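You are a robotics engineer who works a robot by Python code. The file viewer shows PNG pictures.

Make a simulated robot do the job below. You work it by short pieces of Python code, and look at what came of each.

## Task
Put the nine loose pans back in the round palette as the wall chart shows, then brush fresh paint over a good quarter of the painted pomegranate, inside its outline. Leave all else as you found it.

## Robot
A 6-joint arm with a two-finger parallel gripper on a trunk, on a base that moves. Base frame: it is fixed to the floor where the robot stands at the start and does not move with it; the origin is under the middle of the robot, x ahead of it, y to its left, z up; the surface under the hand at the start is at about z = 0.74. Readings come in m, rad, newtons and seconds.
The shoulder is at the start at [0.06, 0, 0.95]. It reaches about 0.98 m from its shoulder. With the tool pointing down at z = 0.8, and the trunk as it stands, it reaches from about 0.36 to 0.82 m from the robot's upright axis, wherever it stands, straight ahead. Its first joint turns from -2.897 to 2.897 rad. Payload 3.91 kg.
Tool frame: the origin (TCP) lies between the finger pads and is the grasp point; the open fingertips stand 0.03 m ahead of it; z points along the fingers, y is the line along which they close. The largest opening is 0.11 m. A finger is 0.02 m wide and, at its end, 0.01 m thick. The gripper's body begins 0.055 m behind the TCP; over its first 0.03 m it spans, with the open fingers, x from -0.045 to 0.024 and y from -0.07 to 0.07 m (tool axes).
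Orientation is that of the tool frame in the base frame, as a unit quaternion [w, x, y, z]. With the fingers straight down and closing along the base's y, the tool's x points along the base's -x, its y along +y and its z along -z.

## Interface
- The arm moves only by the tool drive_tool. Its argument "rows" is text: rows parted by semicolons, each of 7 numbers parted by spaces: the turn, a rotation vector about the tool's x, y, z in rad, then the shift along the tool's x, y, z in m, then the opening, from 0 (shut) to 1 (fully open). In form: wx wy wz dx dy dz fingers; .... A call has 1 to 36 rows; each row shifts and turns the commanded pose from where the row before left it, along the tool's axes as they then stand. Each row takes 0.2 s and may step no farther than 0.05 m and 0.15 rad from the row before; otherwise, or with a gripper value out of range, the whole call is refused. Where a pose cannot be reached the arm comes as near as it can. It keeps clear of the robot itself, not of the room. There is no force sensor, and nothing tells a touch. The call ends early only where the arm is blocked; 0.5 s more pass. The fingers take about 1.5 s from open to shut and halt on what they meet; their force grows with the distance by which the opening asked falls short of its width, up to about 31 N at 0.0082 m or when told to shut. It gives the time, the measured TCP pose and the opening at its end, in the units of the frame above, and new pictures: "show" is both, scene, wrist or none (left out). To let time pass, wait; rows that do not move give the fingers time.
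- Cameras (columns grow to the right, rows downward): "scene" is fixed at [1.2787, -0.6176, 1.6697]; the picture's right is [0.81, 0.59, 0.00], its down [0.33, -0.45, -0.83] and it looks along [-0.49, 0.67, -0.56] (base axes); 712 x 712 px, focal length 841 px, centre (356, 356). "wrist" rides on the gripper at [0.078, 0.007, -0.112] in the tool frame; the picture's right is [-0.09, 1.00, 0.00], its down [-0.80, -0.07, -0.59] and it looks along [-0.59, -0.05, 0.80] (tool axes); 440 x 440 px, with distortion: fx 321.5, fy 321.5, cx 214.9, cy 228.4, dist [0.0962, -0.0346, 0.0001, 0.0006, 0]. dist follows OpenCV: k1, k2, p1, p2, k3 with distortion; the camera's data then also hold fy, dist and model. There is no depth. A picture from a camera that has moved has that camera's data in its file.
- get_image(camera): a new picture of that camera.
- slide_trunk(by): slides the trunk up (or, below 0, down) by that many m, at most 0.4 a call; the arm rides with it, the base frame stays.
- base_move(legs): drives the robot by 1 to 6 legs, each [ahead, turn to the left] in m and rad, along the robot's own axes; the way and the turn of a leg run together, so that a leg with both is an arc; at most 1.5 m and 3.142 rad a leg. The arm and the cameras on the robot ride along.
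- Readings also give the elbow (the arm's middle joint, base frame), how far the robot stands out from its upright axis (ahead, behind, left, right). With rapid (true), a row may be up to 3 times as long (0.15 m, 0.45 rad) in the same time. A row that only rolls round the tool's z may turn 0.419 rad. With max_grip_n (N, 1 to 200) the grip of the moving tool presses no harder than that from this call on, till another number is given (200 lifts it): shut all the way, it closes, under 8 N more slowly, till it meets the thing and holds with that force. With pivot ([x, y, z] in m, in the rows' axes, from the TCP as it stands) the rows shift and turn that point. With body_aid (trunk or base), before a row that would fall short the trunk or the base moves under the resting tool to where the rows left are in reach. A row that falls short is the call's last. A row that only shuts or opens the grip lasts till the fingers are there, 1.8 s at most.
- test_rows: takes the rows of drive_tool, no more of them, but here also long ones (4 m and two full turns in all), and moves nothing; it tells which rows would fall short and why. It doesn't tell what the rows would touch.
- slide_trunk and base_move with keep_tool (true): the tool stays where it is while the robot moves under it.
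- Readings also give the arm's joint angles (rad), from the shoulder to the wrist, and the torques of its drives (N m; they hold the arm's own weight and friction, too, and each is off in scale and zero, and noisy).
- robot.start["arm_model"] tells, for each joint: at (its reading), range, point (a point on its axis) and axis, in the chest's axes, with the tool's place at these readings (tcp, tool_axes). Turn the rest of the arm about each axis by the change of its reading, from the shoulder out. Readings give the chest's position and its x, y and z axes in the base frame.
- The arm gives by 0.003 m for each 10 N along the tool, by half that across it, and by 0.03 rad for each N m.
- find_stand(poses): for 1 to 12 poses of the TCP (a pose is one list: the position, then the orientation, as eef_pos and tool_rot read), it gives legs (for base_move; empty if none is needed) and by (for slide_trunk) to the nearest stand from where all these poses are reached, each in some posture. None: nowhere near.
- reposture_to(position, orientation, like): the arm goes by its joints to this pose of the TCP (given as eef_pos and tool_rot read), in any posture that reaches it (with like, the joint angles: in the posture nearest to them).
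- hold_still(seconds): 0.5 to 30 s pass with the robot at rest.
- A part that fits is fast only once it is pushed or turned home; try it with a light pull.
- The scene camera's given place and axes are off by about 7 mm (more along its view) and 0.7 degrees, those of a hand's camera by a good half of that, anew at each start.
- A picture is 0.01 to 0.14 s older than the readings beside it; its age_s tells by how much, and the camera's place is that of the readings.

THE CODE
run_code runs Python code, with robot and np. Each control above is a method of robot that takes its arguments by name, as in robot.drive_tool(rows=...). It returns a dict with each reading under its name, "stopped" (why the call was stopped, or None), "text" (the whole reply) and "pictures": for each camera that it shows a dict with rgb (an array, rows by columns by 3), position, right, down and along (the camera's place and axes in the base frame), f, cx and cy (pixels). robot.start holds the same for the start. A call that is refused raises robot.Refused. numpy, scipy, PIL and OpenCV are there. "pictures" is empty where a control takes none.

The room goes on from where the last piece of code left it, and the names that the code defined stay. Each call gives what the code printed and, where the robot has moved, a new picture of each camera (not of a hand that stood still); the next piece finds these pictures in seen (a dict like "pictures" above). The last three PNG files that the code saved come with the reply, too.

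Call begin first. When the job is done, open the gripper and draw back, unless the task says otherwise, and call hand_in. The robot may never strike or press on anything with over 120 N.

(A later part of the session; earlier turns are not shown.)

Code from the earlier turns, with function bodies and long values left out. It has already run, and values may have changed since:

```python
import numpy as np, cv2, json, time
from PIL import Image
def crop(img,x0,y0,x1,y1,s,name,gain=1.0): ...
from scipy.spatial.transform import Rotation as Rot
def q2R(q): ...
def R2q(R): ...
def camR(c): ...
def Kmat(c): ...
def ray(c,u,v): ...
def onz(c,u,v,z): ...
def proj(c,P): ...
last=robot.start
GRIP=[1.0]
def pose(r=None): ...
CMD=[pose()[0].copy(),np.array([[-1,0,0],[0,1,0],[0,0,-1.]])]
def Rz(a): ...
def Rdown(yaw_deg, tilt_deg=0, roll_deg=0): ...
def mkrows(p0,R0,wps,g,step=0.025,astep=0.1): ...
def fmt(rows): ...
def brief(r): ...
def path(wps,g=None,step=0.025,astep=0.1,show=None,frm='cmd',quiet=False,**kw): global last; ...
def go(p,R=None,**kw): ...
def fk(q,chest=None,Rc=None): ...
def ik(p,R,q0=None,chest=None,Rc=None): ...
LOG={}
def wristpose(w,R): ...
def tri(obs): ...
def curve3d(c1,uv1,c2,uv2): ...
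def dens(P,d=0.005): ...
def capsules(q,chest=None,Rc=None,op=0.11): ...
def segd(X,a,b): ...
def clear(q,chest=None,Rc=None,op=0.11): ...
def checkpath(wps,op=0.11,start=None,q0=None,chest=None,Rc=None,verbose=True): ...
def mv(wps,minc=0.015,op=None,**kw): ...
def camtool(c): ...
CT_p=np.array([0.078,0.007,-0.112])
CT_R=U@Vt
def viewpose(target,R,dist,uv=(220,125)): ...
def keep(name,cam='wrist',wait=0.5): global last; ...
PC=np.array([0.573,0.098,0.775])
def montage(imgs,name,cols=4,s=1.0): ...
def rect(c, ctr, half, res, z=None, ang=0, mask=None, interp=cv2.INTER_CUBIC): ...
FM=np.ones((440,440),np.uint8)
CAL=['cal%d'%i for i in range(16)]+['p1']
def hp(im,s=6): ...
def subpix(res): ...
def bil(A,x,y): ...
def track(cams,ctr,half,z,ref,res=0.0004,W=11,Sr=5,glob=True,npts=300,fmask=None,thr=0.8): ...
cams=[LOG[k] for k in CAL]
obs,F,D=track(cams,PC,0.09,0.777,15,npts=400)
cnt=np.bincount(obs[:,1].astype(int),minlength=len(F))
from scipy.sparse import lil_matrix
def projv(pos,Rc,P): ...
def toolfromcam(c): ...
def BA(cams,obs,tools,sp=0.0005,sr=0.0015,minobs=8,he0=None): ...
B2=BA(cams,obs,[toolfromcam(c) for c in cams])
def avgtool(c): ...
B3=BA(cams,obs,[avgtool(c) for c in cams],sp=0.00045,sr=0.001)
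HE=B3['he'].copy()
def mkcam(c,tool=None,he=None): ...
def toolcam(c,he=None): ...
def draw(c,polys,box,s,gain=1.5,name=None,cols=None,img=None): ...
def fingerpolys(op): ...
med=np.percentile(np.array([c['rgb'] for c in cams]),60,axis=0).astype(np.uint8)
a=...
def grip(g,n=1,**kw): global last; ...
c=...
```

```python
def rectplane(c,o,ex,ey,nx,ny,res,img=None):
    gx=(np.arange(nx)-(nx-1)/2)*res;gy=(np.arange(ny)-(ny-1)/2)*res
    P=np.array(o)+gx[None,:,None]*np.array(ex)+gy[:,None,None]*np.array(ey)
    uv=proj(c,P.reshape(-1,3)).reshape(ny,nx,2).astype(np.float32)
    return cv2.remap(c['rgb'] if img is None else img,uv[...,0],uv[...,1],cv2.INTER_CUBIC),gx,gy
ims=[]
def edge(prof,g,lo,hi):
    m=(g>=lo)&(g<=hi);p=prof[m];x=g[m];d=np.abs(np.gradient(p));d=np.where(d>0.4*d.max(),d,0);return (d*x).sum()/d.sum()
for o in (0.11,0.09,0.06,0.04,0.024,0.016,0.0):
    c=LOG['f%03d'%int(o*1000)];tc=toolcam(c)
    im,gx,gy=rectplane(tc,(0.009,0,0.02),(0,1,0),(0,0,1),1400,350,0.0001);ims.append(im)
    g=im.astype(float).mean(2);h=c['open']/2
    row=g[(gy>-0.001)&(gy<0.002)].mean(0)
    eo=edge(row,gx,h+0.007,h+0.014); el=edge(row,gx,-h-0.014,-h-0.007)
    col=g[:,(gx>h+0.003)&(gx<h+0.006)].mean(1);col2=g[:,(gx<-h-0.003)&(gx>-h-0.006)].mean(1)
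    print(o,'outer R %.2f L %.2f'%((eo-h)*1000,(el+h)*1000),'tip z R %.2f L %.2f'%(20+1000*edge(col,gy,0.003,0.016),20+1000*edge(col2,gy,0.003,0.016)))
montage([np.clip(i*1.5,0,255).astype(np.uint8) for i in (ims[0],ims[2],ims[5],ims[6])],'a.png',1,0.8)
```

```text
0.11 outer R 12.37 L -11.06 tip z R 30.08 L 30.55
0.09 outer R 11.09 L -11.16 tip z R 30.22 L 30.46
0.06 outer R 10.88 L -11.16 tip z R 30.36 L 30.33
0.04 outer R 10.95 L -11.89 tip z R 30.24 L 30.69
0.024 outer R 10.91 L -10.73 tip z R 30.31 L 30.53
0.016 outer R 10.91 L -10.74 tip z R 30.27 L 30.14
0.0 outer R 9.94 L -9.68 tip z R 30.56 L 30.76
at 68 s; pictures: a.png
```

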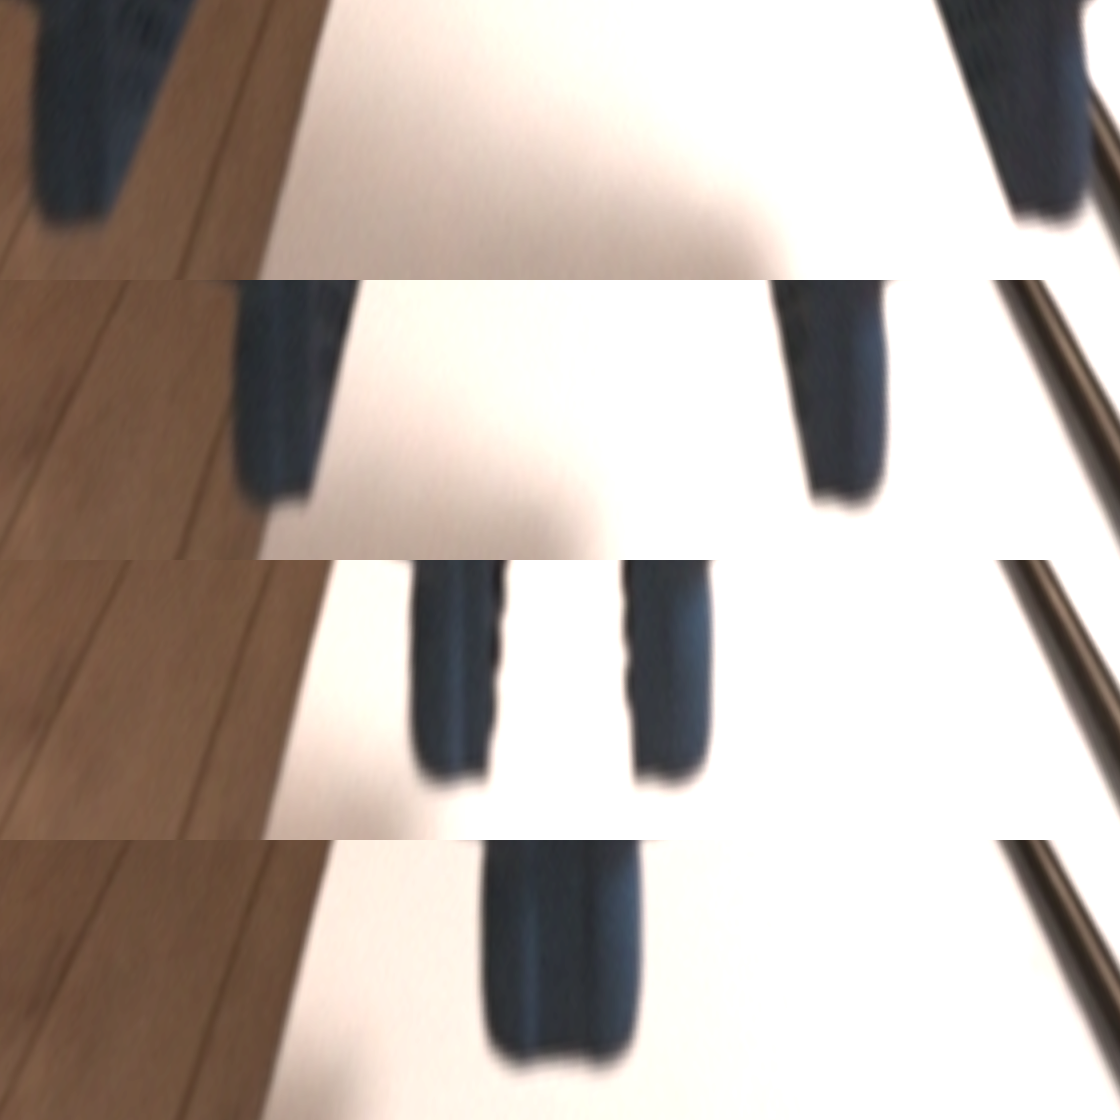

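```python
def setcam(c,pos,Rc):
    d=dict(c);d['position']=np.array(pos);d['right'],d['down'],d['along']=Rc.T;return d
rc=[setcam(c,B3['pos'][j],B3['Rc'][j]) for j,c in enumerate(cams)]
P=B3['P'];rad=np.linalg.norm(P[:,:2]-[0.570,0.098],axis=1)
sel=(rad>0.022)&(rad<0.062)&(np.abs(P[:,2]-0.7733)<0.0012)
for it in range(4):
    A=np.c_[P[sel,:2]-[0.570,0.098],np.ones(sel.sum())];pl=np.linalg.lstsq(A,P[sel,2],rcond=None)[0]
    rs=P[:,2]-np.c_[P[:,:2]-[0.570,0.098],np.ones(len(P))]@pl;sel=(rad>0.022)&(rad<0.062)&(np.abs(rs)<0.0005)
print(pl,sel.sum(),rs[sel].std())
ZP=pl[2]
def mosaic(cs,ctr,half,res,z=None,ang=0):
    acc=0;wt=0
    for c in cs:
        im,m,_=rect(c,ctr,half,res,z,ang,mask=FM);d=np.linalg.norm(np.array(c['position'])-ctr)
        w=cv2.GaussianBlur(cv2.erode(m,np.ones((15,15),np.uint8)).astype(np.float32),(0,0),3)*m*(0.2/d)**4
        acc=acc+im.astype(np.float32)*w[...,None];wt=wt+w
    return acc/(wt[...,None]+1e-9)
PC=np.array([0.570,0.098,ZP])
MOS=mosaic(rc,PC,0.068,0.00012)
def sharp(im,s=4,a=1.0): return im+a*(im-cv2.GaussianBlur(im,(0,0),s))
def tone(im,g=1.3,gam=0.8): return np.clip(255*np.clip(im/255.*g,0,9)**gam,0,255).astype(np.uint8)
Image.fromarray(tone(sharp(MOS,6,1.0))).save('a.png')
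import matplotlib; matplotlib.use('Agg'); import matplotlib.pyplot as plt
plt.figure(figsize=(10,9));plt.scatter(-P[:,1],P[:,0],c=P[:,2],cmap='jet',vmin=0.755,vmax=0.78);plt.colorbar();plt.axis('equal');plt.savefig('b.png',dpi=90);plt.close()
```

```text
[-0.0048 -0.0006  0.7731] 126 0.0002732496531616794
Traceback (most recent call last):
  File "code18", line 24, in <module>
    import matplotlib; matplotlib.use('Agg'); import matplotlib.pyplot as plt
    ^^^^^^^^^^^^^^^^^
ModuleNotFoundError: No module named 'matplotlib'
at 68 s; pictures: a.png
```

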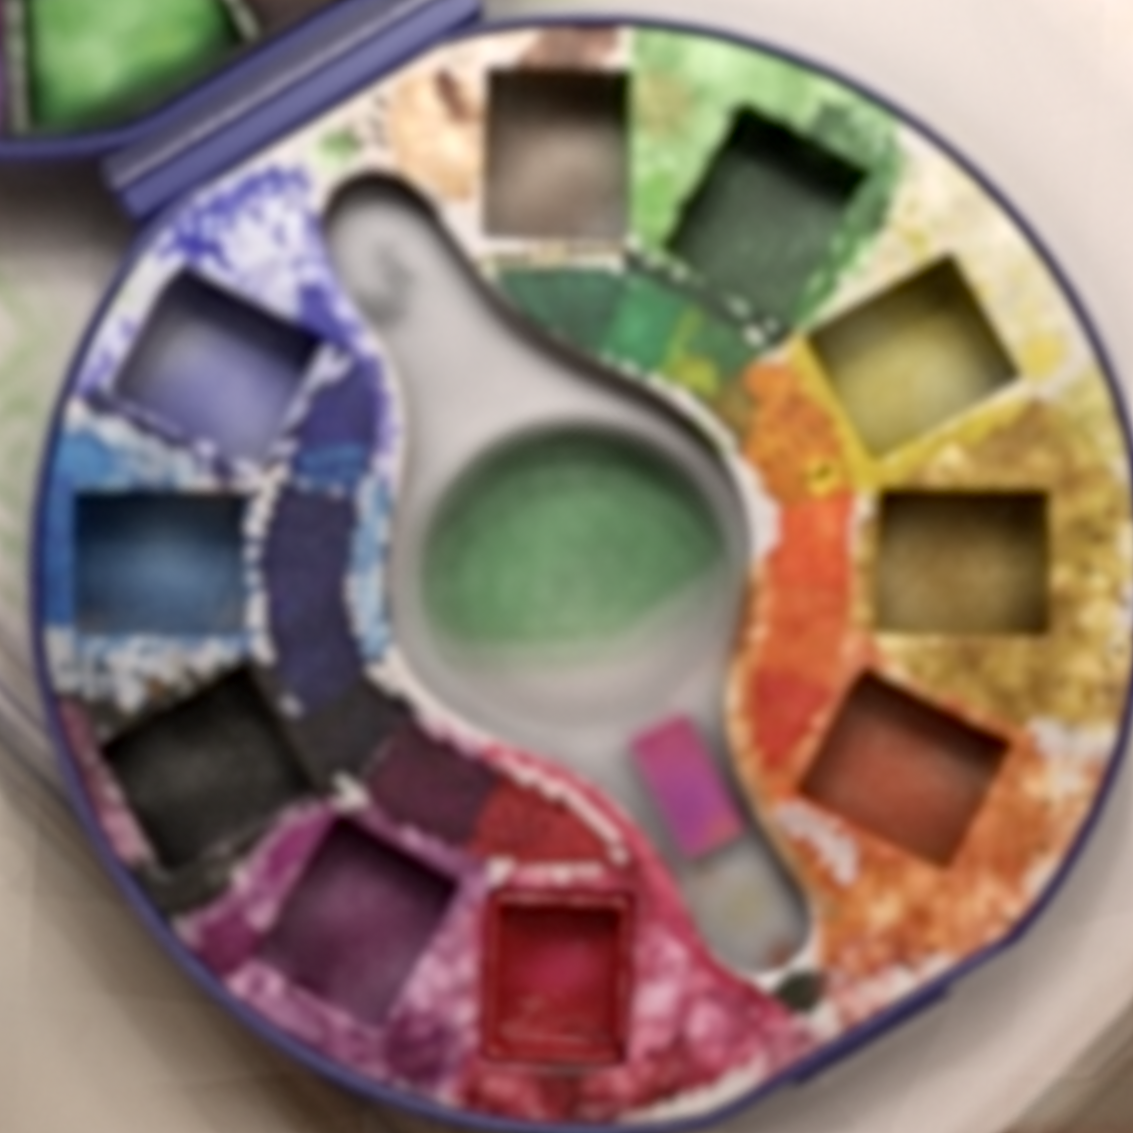

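```python
from scipy.ndimage import map_coordinates
from scipy.optimize import minimize
RES=0.00012;NM=MOS.shape[0]
def m2w(u,v): return np.array([PC[0]-(v-(NM-1)/2)*RES,PC[1]-(u-(NM-1)/2)*RES])
def w2m(P): P=np.atleast_2d(P);return np.stack([(NM-1)/2-(P[:,1]-PC[1])/RES,(NM-1)/2-(P[:,0]-PC[0])/RES],1)
init={'umber':(557,155,0),'viridian':(766,217,-30),'yellow':(912,358,-60),'ochre':(963,561,-90),'vermilion':(905,767,-120),'crimson':(556,975,180),'violet':(358,922,150),'black':(208,769,120),'prussian':(161,564,90),'ultramarine':(217,373,60)}
LM=np.sqrt(np.clip(MOS,0,None)+5)
def rectpts(x,y,th,L,W,z=None):
    a=np.array([np.cos(th),np.sin(th)]);b=np.array([-a[1],a[0]]);c=np.array([x,y])
    Q=np.array([c+a*L/2*s+b*W/2*t_ for s,t_ in ((1,1),(1,-1),(-1,-1),(-1,1),(1,1))])
    return Q if z is None else np.c_[Q,np.full(5,z)]
def escore(x,y,th,L,W):
    Q=rectpts(x,y,th,L,W);sc=0
    for k in range(4):
        d=Q[k+1]-Q[k];nn=np.array([d[1],-d[0]])/np.linalg.norm(d);s=np.linspace(0.08,0.92,50)[:,None];E=Q[k]+s*d
        A=w2m(E+nn*0.0003);B=w2m(E-nn*0.0003)
        df=np.stack([map_coordinates(LM[...,ch],A.T[::-1],order=1)-map_coordinates(LM[...,ch],B.T[::-1],order=1) for ch in range(3)],1)
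        sc+=np.linalg.norm(df,axis=1).mean()
    return sc
WELL={};im=tone(sharp(MOS,6,1.0)).copy()
for k,(u,v,a) in init.items():
    xy=m2w(u,v)
    f=lambda z:-escore(xy[0]+z[0]*1e-3,xy[1]+z[1]*1e-3,np.radians(a+z[2]*3),0.0208+z[3]*1e-3,0.0175+z[4]*1e-3)
    s=minimize(f,np.zeros(5),method='Nelder-Mead',options=dict(initial_simplex=np.vstack([np.zeros(5),0.3*np.eye(5)]),xatol=0.005,fatol=1e-4));z=s.x
    WELL[k]=[xy[0]+z[0]*1e-3,xy[1]+z[1]*1e-3,a+z[2]*3,0.0208+z[3]*1e-3,0.0175+z[4]*1e-3]
    print(k,np.round(WELL[k],5),round(-s.fun,1))
    w_=WELL[k];cv2.polylines(im,[np.round(w2m(rectpts(w_[0],w_[1],np.radians(w_[2]),w_[3],w_[4]))*16).astype(np.int32)],False,(0,255,255),1,cv2.LINE_AA,4)
Image.fromarray(im).save('a.png')
P=B3['P']
for i in np.argsort(P[:,2]):
    if abs(P[i,2]-ZP)>0.001: print(np.round(P[i],4),np.round(w2m(P[i,:2])[0]),end=' | ')
```

```text
umber [ 0.6195  0.0991 -1.3663  0.0203  0.0174] 9.3
viridian [  0.6126   0.0743 -29.3881   0.0204   0.0172] 8.4
yellow [  0.5951   0.0566 -60.5696   0.0205   0.0173] 9.3
ochre [  0.5705   0.0505 -90.8148   0.021    0.0174] 8.1
vermilion [   0.5456    0.0576 -117.1357    0.0206    0.0173] 8.7
crimson [  0.5209   0.0992 177.7297   0.0214   0.0183] 6.6
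violet [  0.5275   0.1231 149.773    0.0204   0.0176] 7.5
black [  0.5459   0.1412 118.9933   0.0208   0.0174] 7.1
prussian [ 0.5703  0.1468 89.9859  0.0205  0.0173] 8.0
ultramarine [ 0.5937  0.139  62.8148  0.0222  0.0172] 7.8
[0.5727 0.1142 0.7641] [431. 544.] | [0.5622 0.1139 0.7644] [434. 631.] | [0.5665 0.1125 0.7647] [445. 595.] | [0.5816 0.1083 0.7647] [480. 469.] | [0.6117 0.0751 0.7651] [757. 218.] | [0.5452 0.1431 0.7651] [190. 773.] | [0.6079 0.0739 0.7652] [767. 250.] | [0.5941 0.139  0.7652] [224. 366.] | [0.5798 0.0836 0.7653] [686. 484.] | [0.5927 0.0557 0.7655] [918. 377.] | [0.5288 0.1216 0.7655] [369. 909.] | [0.6178 0.098  0.7656] [566. 168.] | [0.5698 0.0471 0.7657] [990. 567.] | [0.5715 0.1462 0.7657] [164. 554.] | [0.5856 0.0928 0.7658] [609. 436.] | [0.5864 0.0994 0.7659] [554. 429.] | [0.5712 0.1508 0.7661] [126. 556.] | [0.547  0.0566 0.7662] [911. 758.] | [0.5847 0.104  0.7662] [516. 444.] | [0.5676 0.1434 0.7662] [188. 586.] | [0.5443 0.1481 0.7663] [148. 781.] | [0.5397 0.1443 0.7664] [180. 819.] | [0.623  0.0996 0.7667] [553. 124.] | [0.5971 0.1424 0.767 ] [196. 341.] | [0.5423 0.0622 0.7674] [865. 797.] | [0.5661 0.0461 0.7675] [999. 598.] | [0.5491 0.0604 0.7677] [879. 740.] | [0.5699 0.0583 0.7679] [897. 567.] | [0.5724 0.0798 0.7679] [718. 546.] | [0.5429 0.1362 0.768 ] [248. 792.] | [0.6156 0.0934 0.7681] [605. 186.] | [0.5317 0.1297 0.7682] [302. 885.] | [0.6007 0.1389 0.7683] [225. 310.] | [0.6051 0.1177 0.7684] [402. 273.] | [0.5944 0.1474 0.7685] [154. 363.] | [0.5904 0.0971 0.7685] [574. 396.] | [0.6124 0.1016 0.7685] [536. 213.] | [0.586  0.0857 0.7687] [668. 433.] | [0.5469 0.1352 0.7688] [256. 759.] | [0.5927 0.0628 0.7688] [859. 376.] | [0.6089 0.1203 0.7692] [381. 242.] | [0.5487 0.0896 0.7692] [636. 744.] | [0.6206 0.0952 0.7694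] [590. 144.] | [0.5512 0.0841 0.7695] [682. 723.] | [0.5332 0.0817 0.7696] [702. 873.] | [0.6284 0.1543 0.7699] [97. 79.] | [0.6445 0.1314 0.7699] [288. -55.] | [0.6121 0.0682 0.77  ] [815. 215.] | [0.552  0.0556 0.77  ] [920. 716.] | [0.6495 0.1284 0.7701] [312. -97.] | [0.6022 0.1227 0.7702] [360. 297.] | [0.5653 0.1522 0.7702] [115. 605.] | [0.5474 0.0506 0.7703] [961. 755.] | [0.5367 0.077  0.7703] [741. 843.] | [0.566  0.1359 0.7705] [250. 599.] | [0.5406 0.1487 0.7707] [144. 811.] | [0.6488 0.1185 0.7708] [395. -91.] | [0.5215 0.0966 0.7708] [578. 970.] | [0.6108 0.0973 0.7709] [572. 226.] | [0.6178 0.0754 0.7709] [754. 168.] | [0.535  0.1216 0.7709] [370. 857.] | [0.6158 0.0805 0.7709] [712. 184.] | [0.6323 0.1715 0.771 ] [-47.  47.] | [0.6526 0.1313 0.7711] [ 289. -122.] | [0.5763 0.1439 0.7711] [184. 514.] | [0.6167 0.1063 0.7711] [497. 177.] | [0.629  0.1427 0.7711] [193.  74.] | [0.5175 0.0958 0.7712] [ 584. 1004.] | [0.6334 0.1438 0.7712] [184.  37.] | [0.5506 0.1466 0.7712] [161. 727.] | [0.5287 0.0696 0.7713] [803. 911.] | [0.5439 0.1305 0.7714] [295. 784.] | [0.5648 0.1562 0.7714] [ 81. 609.] | [0.5194 0.128  0.7715] [316. 988.] | [0.5623 0.1432 0.7715] [189. 630.] | [0.6077 0.0659 0.7715] [834. 252.] | [0.52   0.1018 0.7715] [534. 982.] | [0.6132 0.0834 0.7716] [688. 206.] | [0.5218 0.1317 0.7716] [285. 968.] | [0.6363 0.1077 0.7717] [485.  14.] | [0.6238 0.1058 0.7717] [501. 118.] | [0.5638 0.06   0.7717] [883. 618.] | [0.6107 0.127  0.7717] [324. 227.] | [0.627  0.0972 0.7718] [573.  91.] | [0.5743 0.152  0.7718] [116. 530.] | [0.5718 0.0629 0.7718] [858. 551.] | [0.6496 0.1357 0.7718] [252. -97.] | [0.5529 0.1397 0.7718] [219. 708.] | [0.6121 0.1148 0.7718] [426. 215.] | [0.5667 0.0416 0.7718] [1036.  593.] | [0.5737 0.1559 0.7718] [ 84. 535.] | [0.601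  0.0598 0.7719] [885. 308.] | [0.5736 0.0592 0.7719] [889. 536.] | [0.6383 0.1422 0.7719] [197.  -3.] | [0.6221 0.0722 0.7719] [781. 132.] | [0.6088 0.0846 0.772 ] [678. 243.] | [0.6152 0.125  0.772 ] [341. 189.] | [0.5399 0.0508 0.772 ] [960. 816.] | [0.5934 0.0448 0.772 ] [1009.  371.] | [0.5774 0.0496 0.772 ] [969. 504.] | [0.5441 0.154  0.772 ] [100. 782.] | [0.5607 0.0534 0.7721] [937. 643.] | [0.6164 0.1184 0.7721] [396. 179.] | [0.5177 0.1052 0.7721] [ 506. 1002.] | [0.6049 0.0837 0.7721] [685. 275.] | [0.6451 0.1587 0.7743] [ 60. -60.] | [0.6422 0.1616 0.7744] [ 36. -35.] |
at 68 s; pictures: a.png
```

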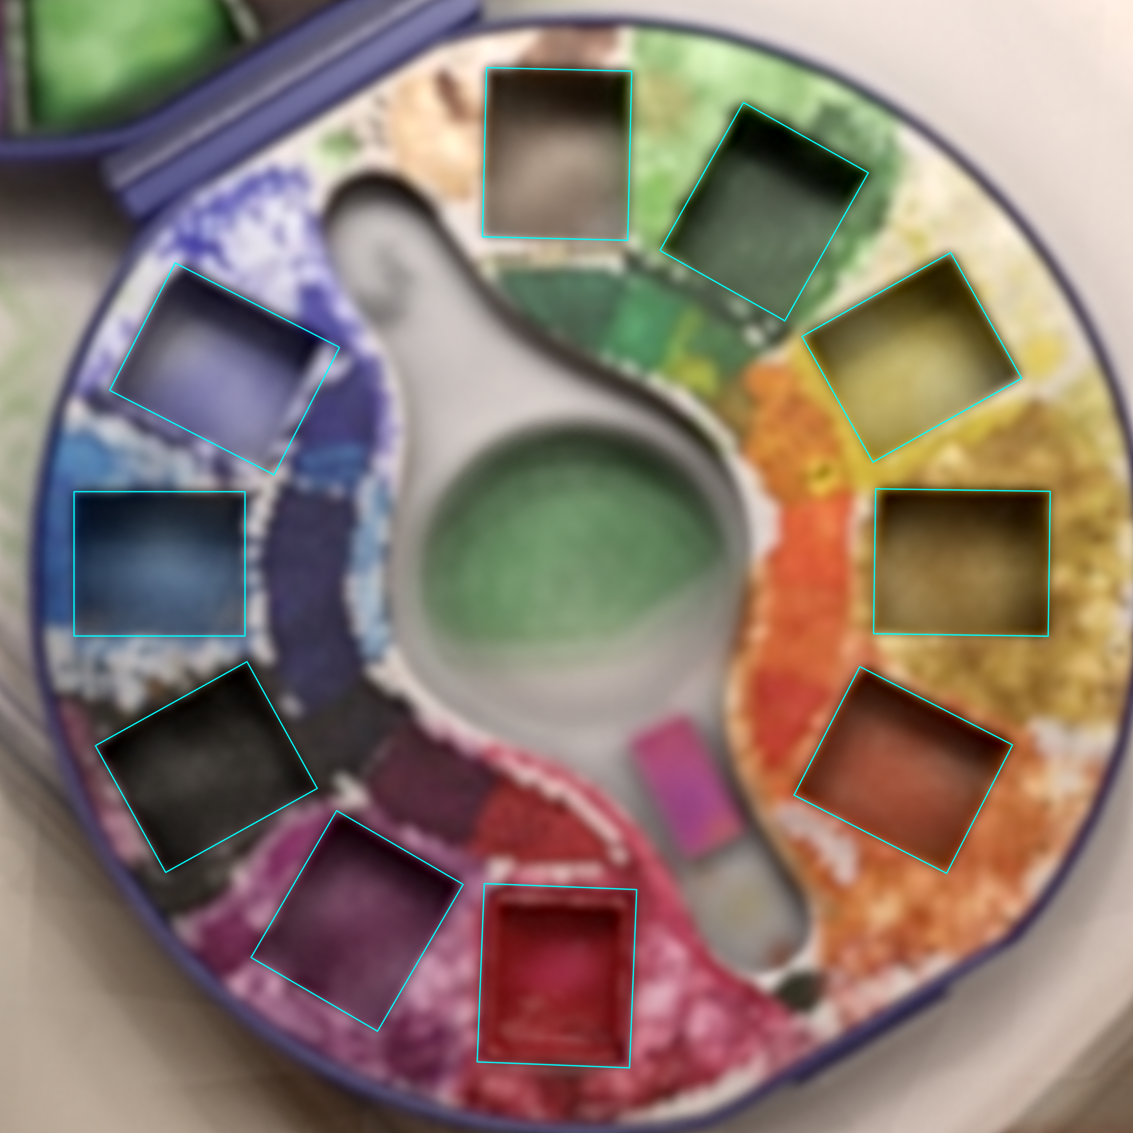

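```python
for k in ('ultramarine','crimson','ochre','black'):
    w_=WELL[k]
    f=lambda z:-escore(w_[0]+z[0]*1e-3,w_[1]+z[1]*1e-3,np.radians(w_[2]+z[2]*3),0.0205,0.0173)
    z0=np.array([0.4,0.8,0]) if k=='ultramarine' else np.zeros(3)
    s=minimize(f,z0,method='Nelder-Mead',options=dict(initial_simplex=z0+np.vstack([np.zeros(3),0.2*np.eye(3)]),xatol=0.005,fatol=1e-4));z=s.x
    WELL[k]=[w_[0]+z[0]*1e-3,w_[1]+z[1]*1e-3,w_[2]+z[2]*3,0.0205,0.0173];print(k,np.round(WELL[k],5))
CT0_p=CT_p.copy()
def viewpose(target,R,dist,uv=(220,125)):
    d=Rot.from_rotvec(HE[3:]).as_matrix()@CT_R@np.array([(uv[0]-214.9)/321.5,(uv[1]-228.4)/321.5,1]);d/=np.linalg.norm(d)
    return np.array(target)-R@(CT_p+HE[:3]+d*dist)
def snap(name,wait=0.5):
    c=mkcam(keep(name,wait=wait));LOG[name]=c;return c
r=grip(0.6)
r=mv([([0.66,-0.03,0.89],Rdown(-20)),([0.56,0.2,0.89],Rdown(30))])
T=np.array([0.575,0.31,0.745])
R=Rdown(45);r=mv((viewpose(T,R,0.24),R))
c=snap('k0');Image.fromarray(tone(cv2.resize(c['rgb'][:280],None,fx=2.5,fy=2.5,interpolation=cv2.INTER_CUBIC))).save('a.png')
```

```text
ultramarine [ 0.5942  0.1399 63.6473  0.0205  0.0173]
crimson [  0.5213   0.0992 177.2526   0.0205   0.0173]
ochre [  0.5705   0.0505 -90.7167   0.0205   0.0173]
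black [  0.5459   0.1413 118.8192   0.0205   0.0173]
check: clearance (0.0986, 'wrist', 'lamphead') ik err 0.0000 q_end [-0.38  0.48  0.    1.73 -0.    0.93 -0.14]
t=72.6 pos [0.5592 0.2027 0.8899] open 0.0655 stopped None q [-0.387, 0.48, 0.0, 1.735, -0.007, 0.922, -0.127] chestz 0.9499
   err mm [-0.8  2.7 -0.1] rot [-0.0042 -0.0073 -0.0016]
check: clearance (0.0679, 'fore', 'holder') ik err 0.0000 q_end [-0.55  0.68  0.    1.5  -0.    0.96 -0.24]
t=74.3 pos [0.5769 0.3133 0.853 ] open 0.0655 stopped None q [-0.543, 0.677, 0.0, 1.501, 0.005, 0.963, -0.246] chestz 0.9499
   err mm [-1.6052 -0.8289  1.3403] rot [0.0022 0.0052 0.0023]
at 75 s; pictures: scene, wrist, a.png
```

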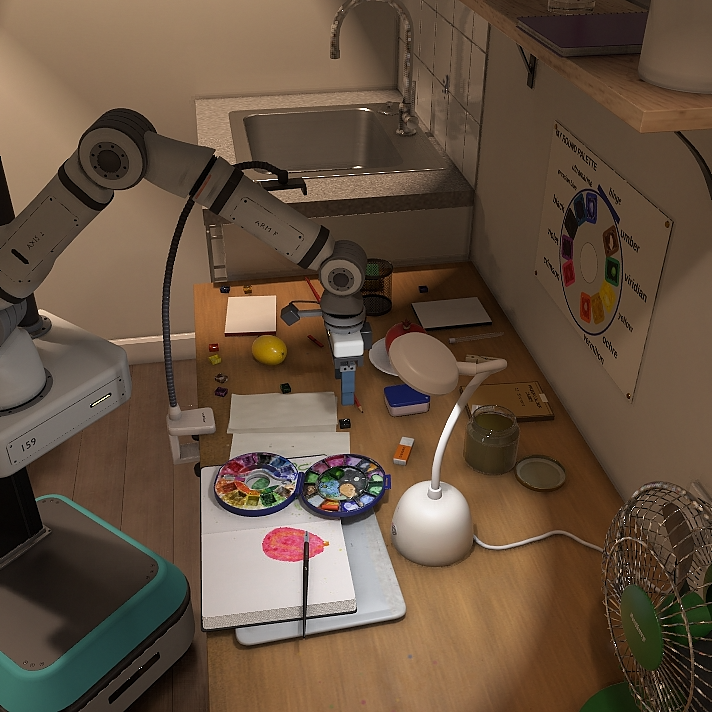

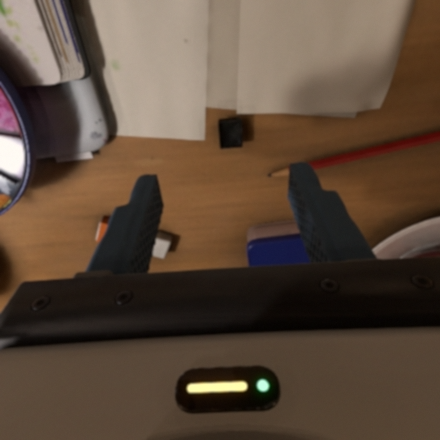

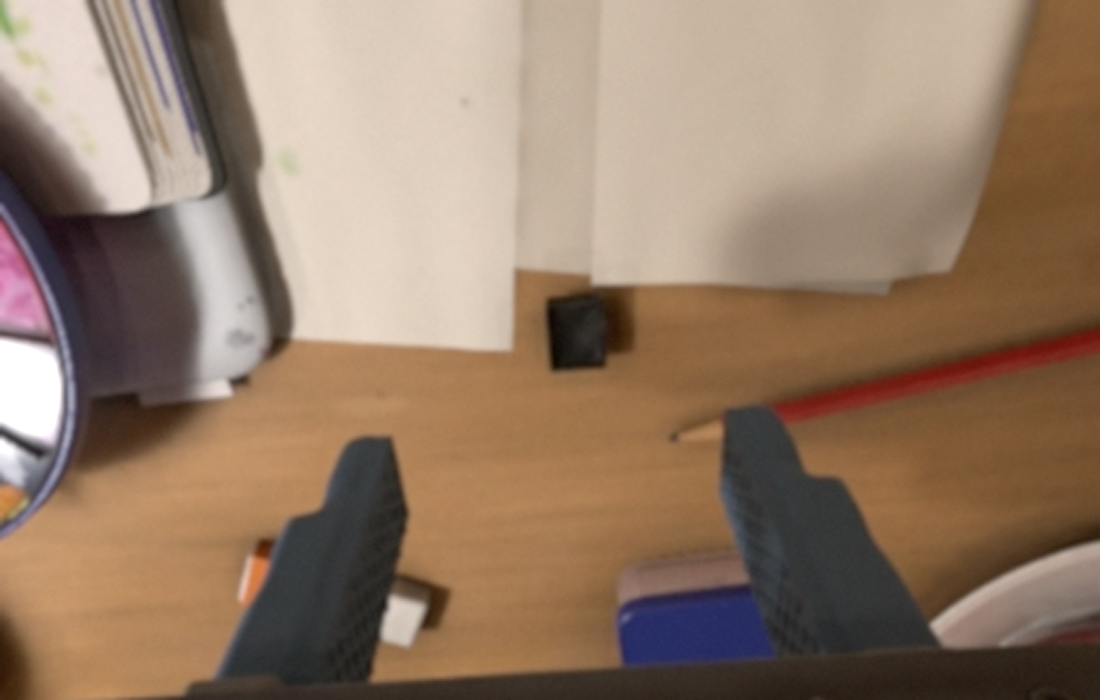

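```python
T=onz(LOG['k0'],231,132,0.746);print(T)
vs=[(45,-15),(100,0),(150,0),(0,0),(-60,0),(-120,0),(45,15)]
for i,(y,tl_) in enumerate(vs):
    R=Rdown(y,tl_);p=viewpose(T,R,0.19,(222,140));print(p)
    assert p[2]>0.795
    r=mv((p,R),quiet=True,astep=0.12);snap('k%d'%(i+1))
ks=[LOG['k%d'%i] for i in range(8)]
def zoom(c,P,h=32,s=5,polys=(),gain=1.5,cols=None):
    u,v=np.round(proj(c,P)[0]).astype(int);u=np.clip(u,h,440-h);v=np.clip(v,h,440-h)
    return draw(c,polys,(u-h,v-h,u+h,v+h),s,gain,cols=cols)
montage([zoom(c,T,gain=2) for c in ks],'a.png',4)
```

```text
[0.5732 0.3194 0.746 ]
[0.5937 0.3388 0.797 ]
[0.5716 0.3334 0.8026]
[0.5614 0.3272 0.8026]
[0.5872 0.3186 0.8026]
[0.5795 0.3068 0.8026]
[0.5654 0.3077 0.8026]
[0.573  0.3181 0.8043]
at 98 s; pictures: scene, wrist, a.png
```

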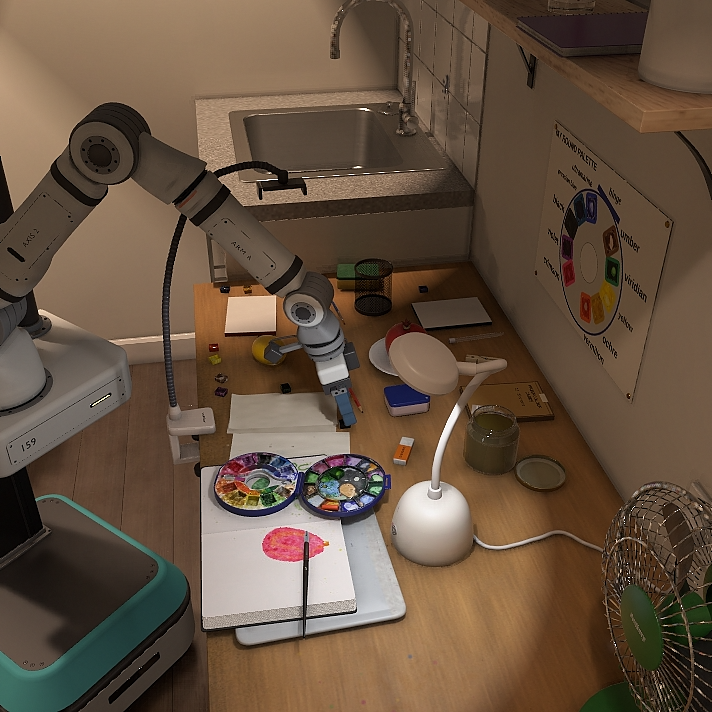

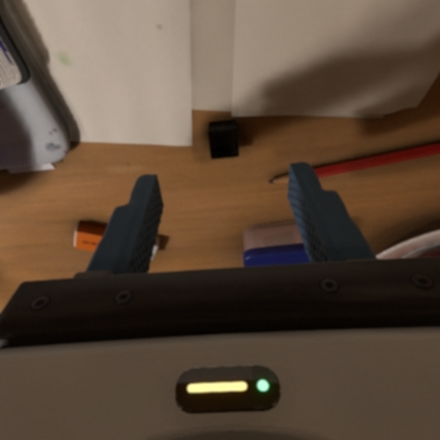

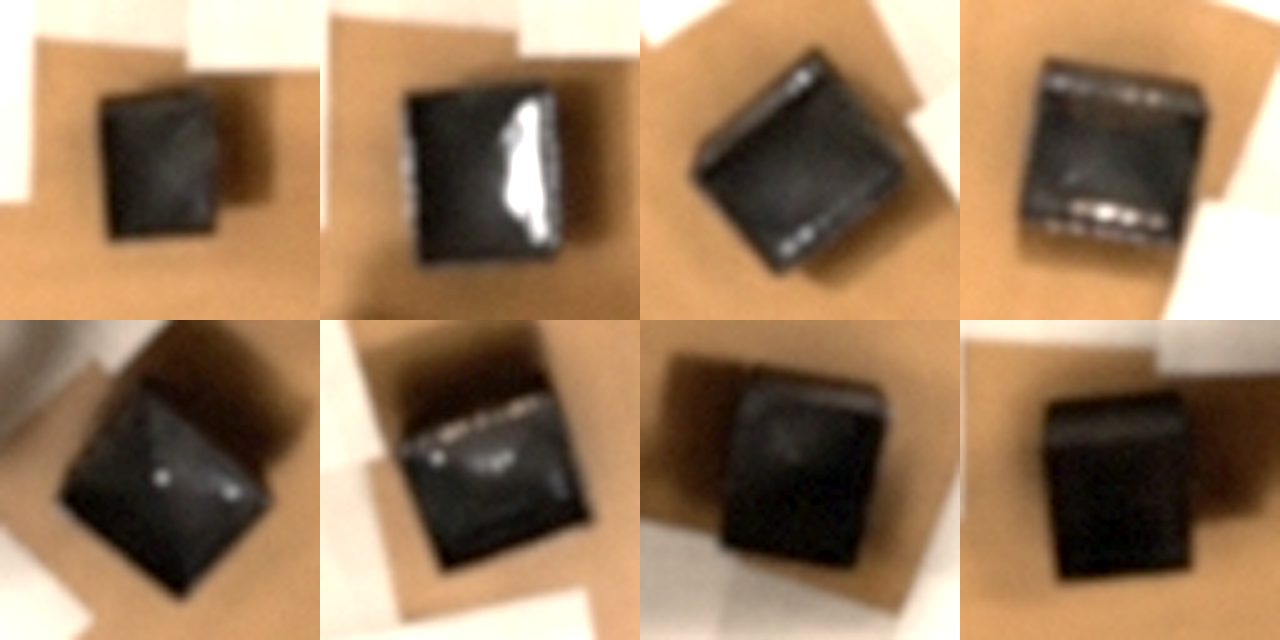

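```python
def boxpts(x,y,th,L,W,z0,H,taper=0):
    return np.r_[rectpts(x,y,th,L-taper,W-taper,z0)[:4],rectpts(x,y,th,L,W,z0+H)[:4]]
def boxpolys(B): return [B[[4,5,6,7,4]],B[[0,1,2,3,0]]]+[B[[i,i+4]] for i in range(4)]
def prep(c):
    if 'L' not in c: c['L']=(c['rgb'].astype(np.float32)/255)**1.0
    return c['L']
def samp(L,uv): return cv2.remap(L,uv[None,:,0].astype(np.float32),uv[None,:,1].astype(np.float32),cv2.INTER_LINEAR)[0] if False else np.stack([map_coordinates(L[...,ch],uv.T[::-1],order=1,mode='nearest') for ch in range(3)],1)
def hullsamples(uv,dens_=0.7):
    h=cv2.convexHull(uv.astype(np.float32),returnPoints=False)[:,0];Q=uv[np.r_[h,h[0]]];ctr=uv.mean(0);E=[];Nn=[];Wt=[]
    for a,b in zip(Q[:-1],Q[1:]):
        d=b-a;l=np.linalg.norm(d)
        if l<1e-3: continue
        nn=np.array([d[1],-d[0]])/l
        if nn@(a-ctr)<0: nn=-nn
        s=(np.arange(14)+0.5)/14;E.append(a+s[:,None]*d);Nn.append(np.tile(nn,(14,1)));Wt.append(np.full(14,l/14))
    return np.concatenate(E),np.concatenate(Nn),np.concatenate(Wt)
def silscore(c,B,off=(0,0),d=1.0):
    E,Nn,Wt=hullsamples(proj(c,B)+off);L=prep(c)
    a=samp(L,E+d*Nn);b=samp(L,E-d*Nn)
    return (np.sqrt(np.linalg.norm(a-b,axis=1))*Wt).sum()/Wt.sum()
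def nm(f,x0,steps,it=2):
    x=np.array(x0,float);steps=np.array(steps,float)
    for k in range(it):
        s=minimize(lambda z:f(x+z*steps),np.zeros(len(x)),method='Nelder-Mead',options=dict(initial_simplex=np.vstack([np.zeros(len(x)),np.eye(len(x))*0.6**k]),xatol=0.01,fatol=1e-6,maxfev=1500));x=x+s.x*steps
    return x,s.fun
par=np.array([T[0],T[1],np.radians(43),0.019,0.016,0.740,0.009]);offs=np.zeros((8,2))
for it in range(4):
    par,fv=nm(lambda z:-sum(silscore(c,boxpts(*z),offs[j],1.5 if it==0 else 1.0) for j,c in enumerate(ks)),par,[1e-3,1e-3,0.05,5e-4,5e-4,1e-3,1e-3])
    for j,c in enumerate(ks): offs[j]=nm(lambda o:-silscore(c,boxpts(*par),o)+0.002*(o**2).sum(),offs[j],[0.7,0.7])[0]
    print(np.round(par,5),np.degrees(par[2]),fv)
print(offs)
def shifted(c,o): d=dict(c);d['cx']=c['cx']+o[0];d['cy']=c['cy']+o[1];return d
montage([zoom(shifted(c,offs[j]),T,gain=2,polys=boxpolys(boxpts(*par))) for j,c in enumerate(ks)],'a.png',4)
```

```text
[0.5747 0.3196 0.7937 0.0189 0.0149 0.7417 0.0075] 45.477086253047204 -3.4264545970618068
[0.5747 0.3195 0.7948 0.0189 0.0146 0.7419 0.0072] 45.540817647788906 -3.0759483346785017
[0.5747 0.3195 0.7943 0.0189 0.0146 0.7418 0.0072] 45.51170235747907 -3.080228950161071
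[0.5747 0.3195 0.7944 0.0189 0.0146 0.7418 0.0072] 45.51390657675281 -3.0804296460599407
[[-0.4644 -0.6965]
 [ 0.4667  0.5856]
 [ 0.4047 -0.0389]
 [ 0.0531 -1.1498]
 [-0.8346  0.6107]
 [ 0.2783  0.0892]
 [-1.3029 -0.1404]
 [-0.1209  0.495 ]]
at 98 s; pictures: a.png
```

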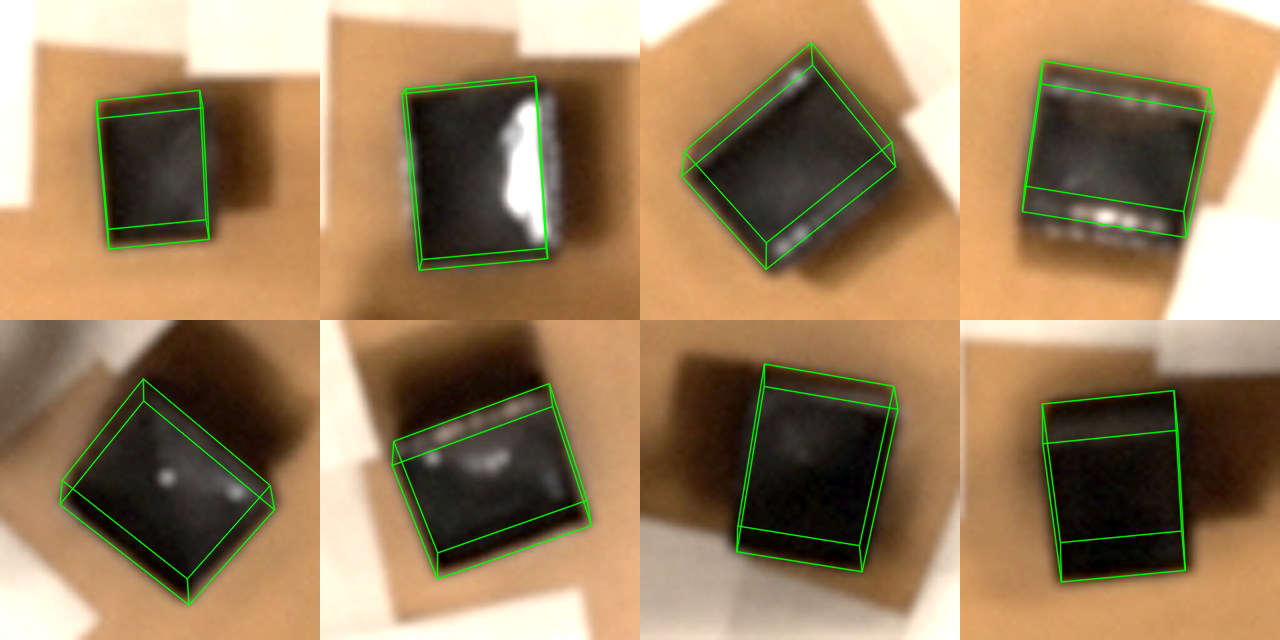

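```python
for c in ks:
    f=c['rgb'].astype(np.float32);rb=np.clip(f[...,0]-f[...,2],0,None)/255*2;c['L']=np.stack([rb,rb*0,rb*0],2)
par=np.array([0.5745,0.3201,0.794,0.019,0.016,0.740,0.010,0.001]);offs=np.zeros((8,2))
def silscore2(c,B,off=(0,0),d=1.0):
    E,Nn,Wt=hullsamples(proj(c,B)+off);L=prep(c)
    a=samp(L,E+d*Nn)[:,0];b=samp(L,E-d*Nn)[:,0];o=samp(L,E+2.5*Nn)[:,0]
    return (np.clip(a-b,0,None)/(o+0.08)*Wt).sum()/Wt.sum()
for it in range(4):
    par,fv=nm(lambda z:-sum(silscore2(c,boxpts(*z),offs[j],1.5 if it==0 else 1.0) for j,c in enumerate(ks)),par,[1e-3,1e-3,0.05,5e-4,5e-4,1e-3,1e-3,5e-4])
    for j,c in enumerate(ks): offs[j]=nm(lambda o:-silscore2(c,boxpts(*par),o)+0.002*(o**2).sum(),offs[j],[0.7,0.7])[0]
    print(np.round(par,5),np.degrees(par[2]),fv)
print(offs)
montage([zoom(shifted(c,offs[j]),T,gain=2,polys=boxpolys(boxpts(*par))) for j,c in enumerate(ks)],'a.png',4)
FM0=FM.copy()
def fingermask(op):
    m=np.ones((440,440),np.uint8);tc=toolcam(LOG['k0'])
    for s in (-1,1):
        for (z0,z1,th) in ((0.0,0.033,0.014),(-0.06,0.012,0.02)):
            Pn=np.array([(x,s*y,z) for x in(-0.012,0.012) for y in (op/2-0.001,op/2+th) for z in (z0,z1)])
            cv2.fillConvexPoly(m,cv2.convexHull(np.round(proj(tc,Pn)).astype(np.int32)),0)
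    cv2.fillPoly(m,[np.array([(0,275),(440,250),(440,440),(0,440)])],0);m[:3]=0;m[:,:3]=0;m[:,-3:]=0
    return m
FM=fingermask(0.066)
o2,F2,D2=track(ks,np.array([0.574,0.32,0.74]),0.09,0.740,0,npts=120,glob=False,Sr=8,thr=0.8)
FM=FM0
Pts=[]
for i in range(len(F2)):
    o=o2[o2[:,1]==i]
    if len(o)>=5:
        P_,e=tri([(shifted(ks[int(j)],offs[int(j)]),u,v) for j,_,u,v,_ in o]);print(P_,len(o),np.abs(e).max())
```

```text
[0.5743 0.3201 0.7839 0.0187 0.0163 0.7403 0.0085 0.0015] 44.91229861930086 -3.2789596538061496
[0.5743 0.3201 0.7835 0.0188 0.0163 0.74   0.0089 0.0018] 44.890622447123405 -2.427965573547456
[0.5743 0.3201 0.7837 0.0188 0.0163 0.7399 0.0089 0.0019] 44.90130154305362 -2.4293193226463905
[0.5743 0.3201 0.7836 0.0188 0.0163 0.7399 0.0089 0.0019] 44.898931856431986 -2.429061997858333
[[-0.4783 -0.726 ]
 [ 0.4857  0.4144]
 [ 0.9175  0.1057]
 [-0.3548 -0.6653]
 [-1.1458  0.1342]
 [ 0.1807 -0.8274]
 [-0.7857  0.0016]
 [-0.3455  0.5368]]
[0.5614 0.3153 0.7419] 6 1.1
[0.5729 0.2974 0.7414] 7 0.6
[0.6293 0.2596 0.7413] 5 0.7
[0.5562 0.3255 0.742 ] 7 0.3
[0.5916 0.3089 0.7414] 8 0.3
[0.5691 0.3367 0.7412] 8 1.7
[0.5819 0.3194 0.7458] 5 2.9
[0.5781 0.3174 0.7454] 6 2.9
at 98 s; pictures: a.png
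```

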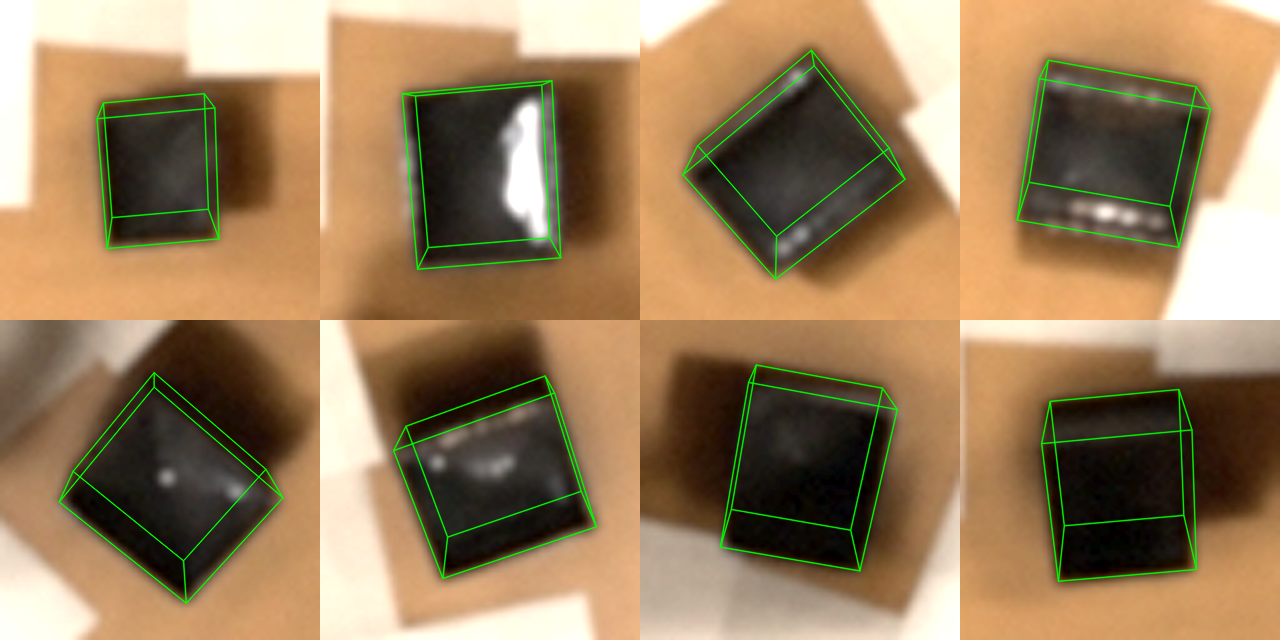

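```python
PL,PW,PH,PT=0.019,0.0161,0.009,0.0018
ZD=0.7402
def panB(x,y,th,z0=None): return boxpts(x,y,th,PL,PW,ZD if z0 is None else z0,PH,PT)
def chroma(c,mode):
    f=c['rgb'].astype(np.float32)/255
    if mode=='dark':
        rb=np.clip(f[...,0]-f[...,2],0,None)*2;c['L']=np.stack([rb,rb*0,rb*0],2)
    elif mode=='rgb': c['L']=f
    else:
        s=f.sum(2,keepdims=True)+0.06;c['L']=np.concatenate([f[...,:1]/s*3,f[...,2:]/s*3,0.25*np.log(s)],2)
def fitpan(cs,x0,mode='chroma',wide=True,z0=None):
    for c in cs: chroma(c,mode)
    sc=silscore2 if mode=='dark' else silscore
    f=lambda z,d=1.0:-sum(sc(c,panB(*z,z0),(0,0),d) for c in cs)
    best=None
    for d0 in ([(0,0,0),(.0015,0,0),(-.0015,0,0),(0,.0015,0),(0,-.0015,0),(0,0,0.15),(0,0,-0.15)] if wide else [(0,0,0)]):
        x,_=nm(lambda z:f(z,1.8),np.array(x0)+d0,[1e-3,1e-3,0.06],1);x,v=nm(f,x,[4e-4,4e-4,0.03],1)
        if best is None or v<best[1]: best=(x,v)
    return best
def intool(c,P): p,R=c['tool'];return (np.array(P)-p)@R
def rel(dp=(0,0,0),dw=(0,0,0),c=None,step=0.01,**kw):
    # move by a world-frame shift / rotation from the last commanded pose
    p,R=(c['tool'] if c else pose());CMD[0],CMD[1]=p,R
    return path([(p+np.array(dp),Rot.from_rotvec(dw).as_matrix()@R)],step=step,**kw)
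def goc(c,p,R,step=0.01,**kw):
    CMD[0],CMD[1]=c['tool'];return path([(p,R)],step=step,**kw)
PAN={'black':np.array([0.5743,0.3201,0.7836])}
x,y,th=PAN['black'];R=Rdown(np.degrees(th))
r=mv(([x,y,0.80],R),g=0.03/0.11)
c=snap('h');r=goc(c,[x,y,0.787],R);c=snap('h')
z,v=fitpan([c],PAN['black'],'dark');print(z,v,c['tool'][0],'pan top in tool',intool(c,[z[0],z[1],ZD+PH])*1000)
Image.fromarray(zoom(c,[z[0],z[1],0.75],60,8,boxpolys(panB(*z)),2)).save('a.png')
```

```text
check: clearance (0.0515, 'elbow', 'holder') ik err 0.0000 q_end [-0.56  0.75  0.    1.53 -0.    0.86 -0.23]
t=98.8 pos [0.5744 0.3195 0.7992] open 0.0303 stopped None q [-0.559, 0.752, 0.0, 1.525, -0.003, 0.871, -0.222] chestz 0.9499
   err mm [ 0.1 -0.6 -0.8] rot [-0.0041  0.0048 -0.0022]
t=100.2 pos [0.5727 0.3201 0.7871] open 0.0303 stopped None q [-0.559, 0.764, 0.0, 1.543, -0.002, 0.831, -0.222] chestz 0.95
   err mm [-1.6  0.   0.1] rot [ 0.0015 -0.0037 -0.0014]
[0.5741 0.3199 0.7809] -0.3157117631839143 [0.573  0.3207 0.7867] pan top in tool [-0.0952 -1.2903 37.5518]
at 101 s; pictures: scene, wrist, a.png
```

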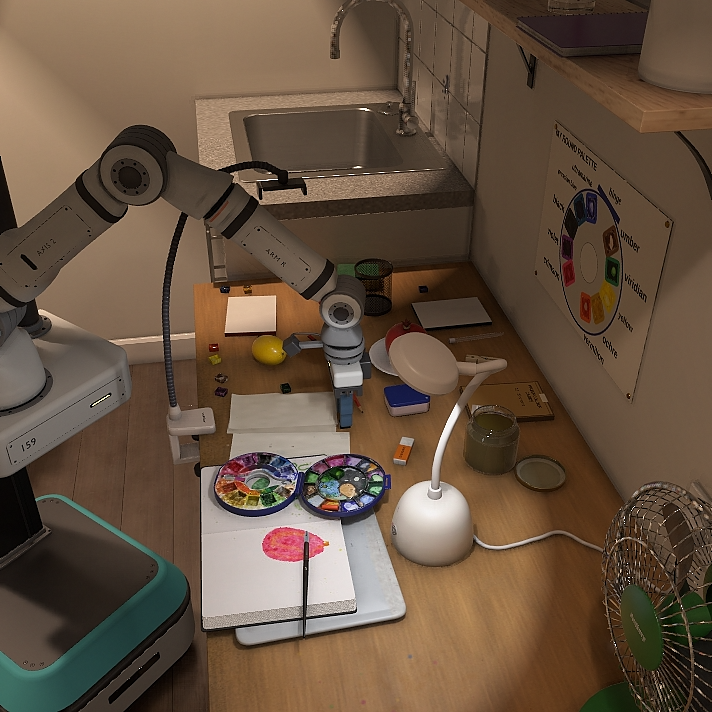

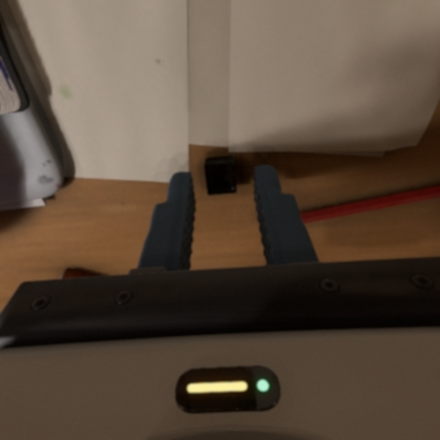

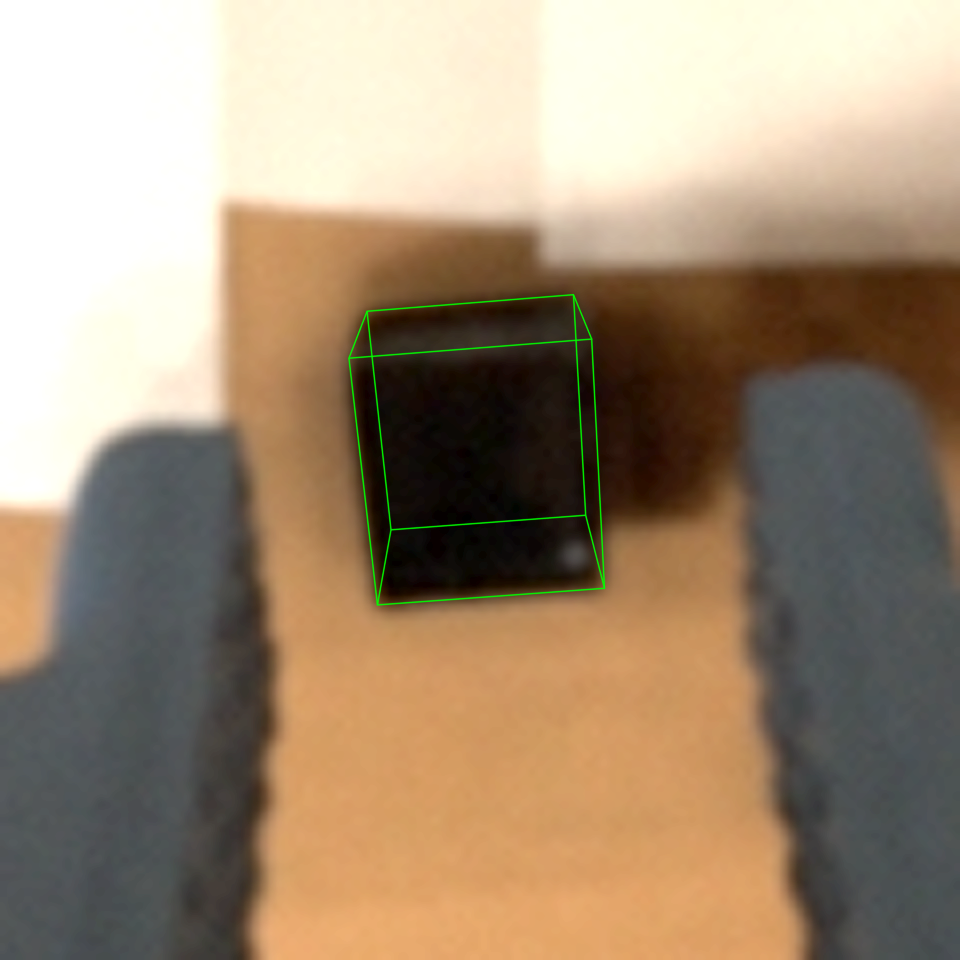

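```python
ZG=ZD+PH-0.0042+0.03
r=goc(c,[z[0],z[1],ZG],Rdown(np.degrees(z[2])),step=0.006);c=snap('h1')
z1,v=fitpan([c],z,'dark',wide=False);print(z1,v,c['tool'][0],'pan top in tool',intool(c,[z1[0],z1[1],ZD+PH])*1000)
a=zoom(c,[z[0],z[1],0.75],45,6,boxpolys(panB(*z1)),2)
r=grip(0.0,3,max_grip_n=10);c2=snap('h2');print(last['opening'],c2['tool'][0])
b=zoom(c2,[z[0],z[1],0.75],45,6,(),2)
r=rel([0,0,0.03]);c3=snap('h3');print(last['opening'])
montage([a,b,zoom(toolcam(c3),[0,0,0.025],45,6,(),2)],'a.png',3)
```

```text
t=101.6 pos [0.5738 0.3191 0.7747] open 0.0303 stopped None q [-0.557, 0.784, 0.0, 1.546, -0.002, 0.808, -0.223] chestz 0.9499
   err mm [-0.3113 -0.8397 -0.3   ] rot [ 0.0015 -0.0037  0.0013]
[0.5754 0.3192 0.7748] -0.23461056183920004 [0.5747 0.3189 0.7747] pan top in tool [-0.6732 -0.1727 25.4869]
0.0163 [0.5734 0.3195 0.7757]
t=105.7 pos [0.5731 0.3183 0.8037] open 0.0163 stopped None q [-0.557, 0.738, 0.0, 1.536, -0.002, 0.866, -0.225] chestz 0.9499
   err mm [-0.3 -1.7 -2.2] rot [0. 0. 0.]
0.0163
at 106 s; pictures: scene, wrist, a.png
```

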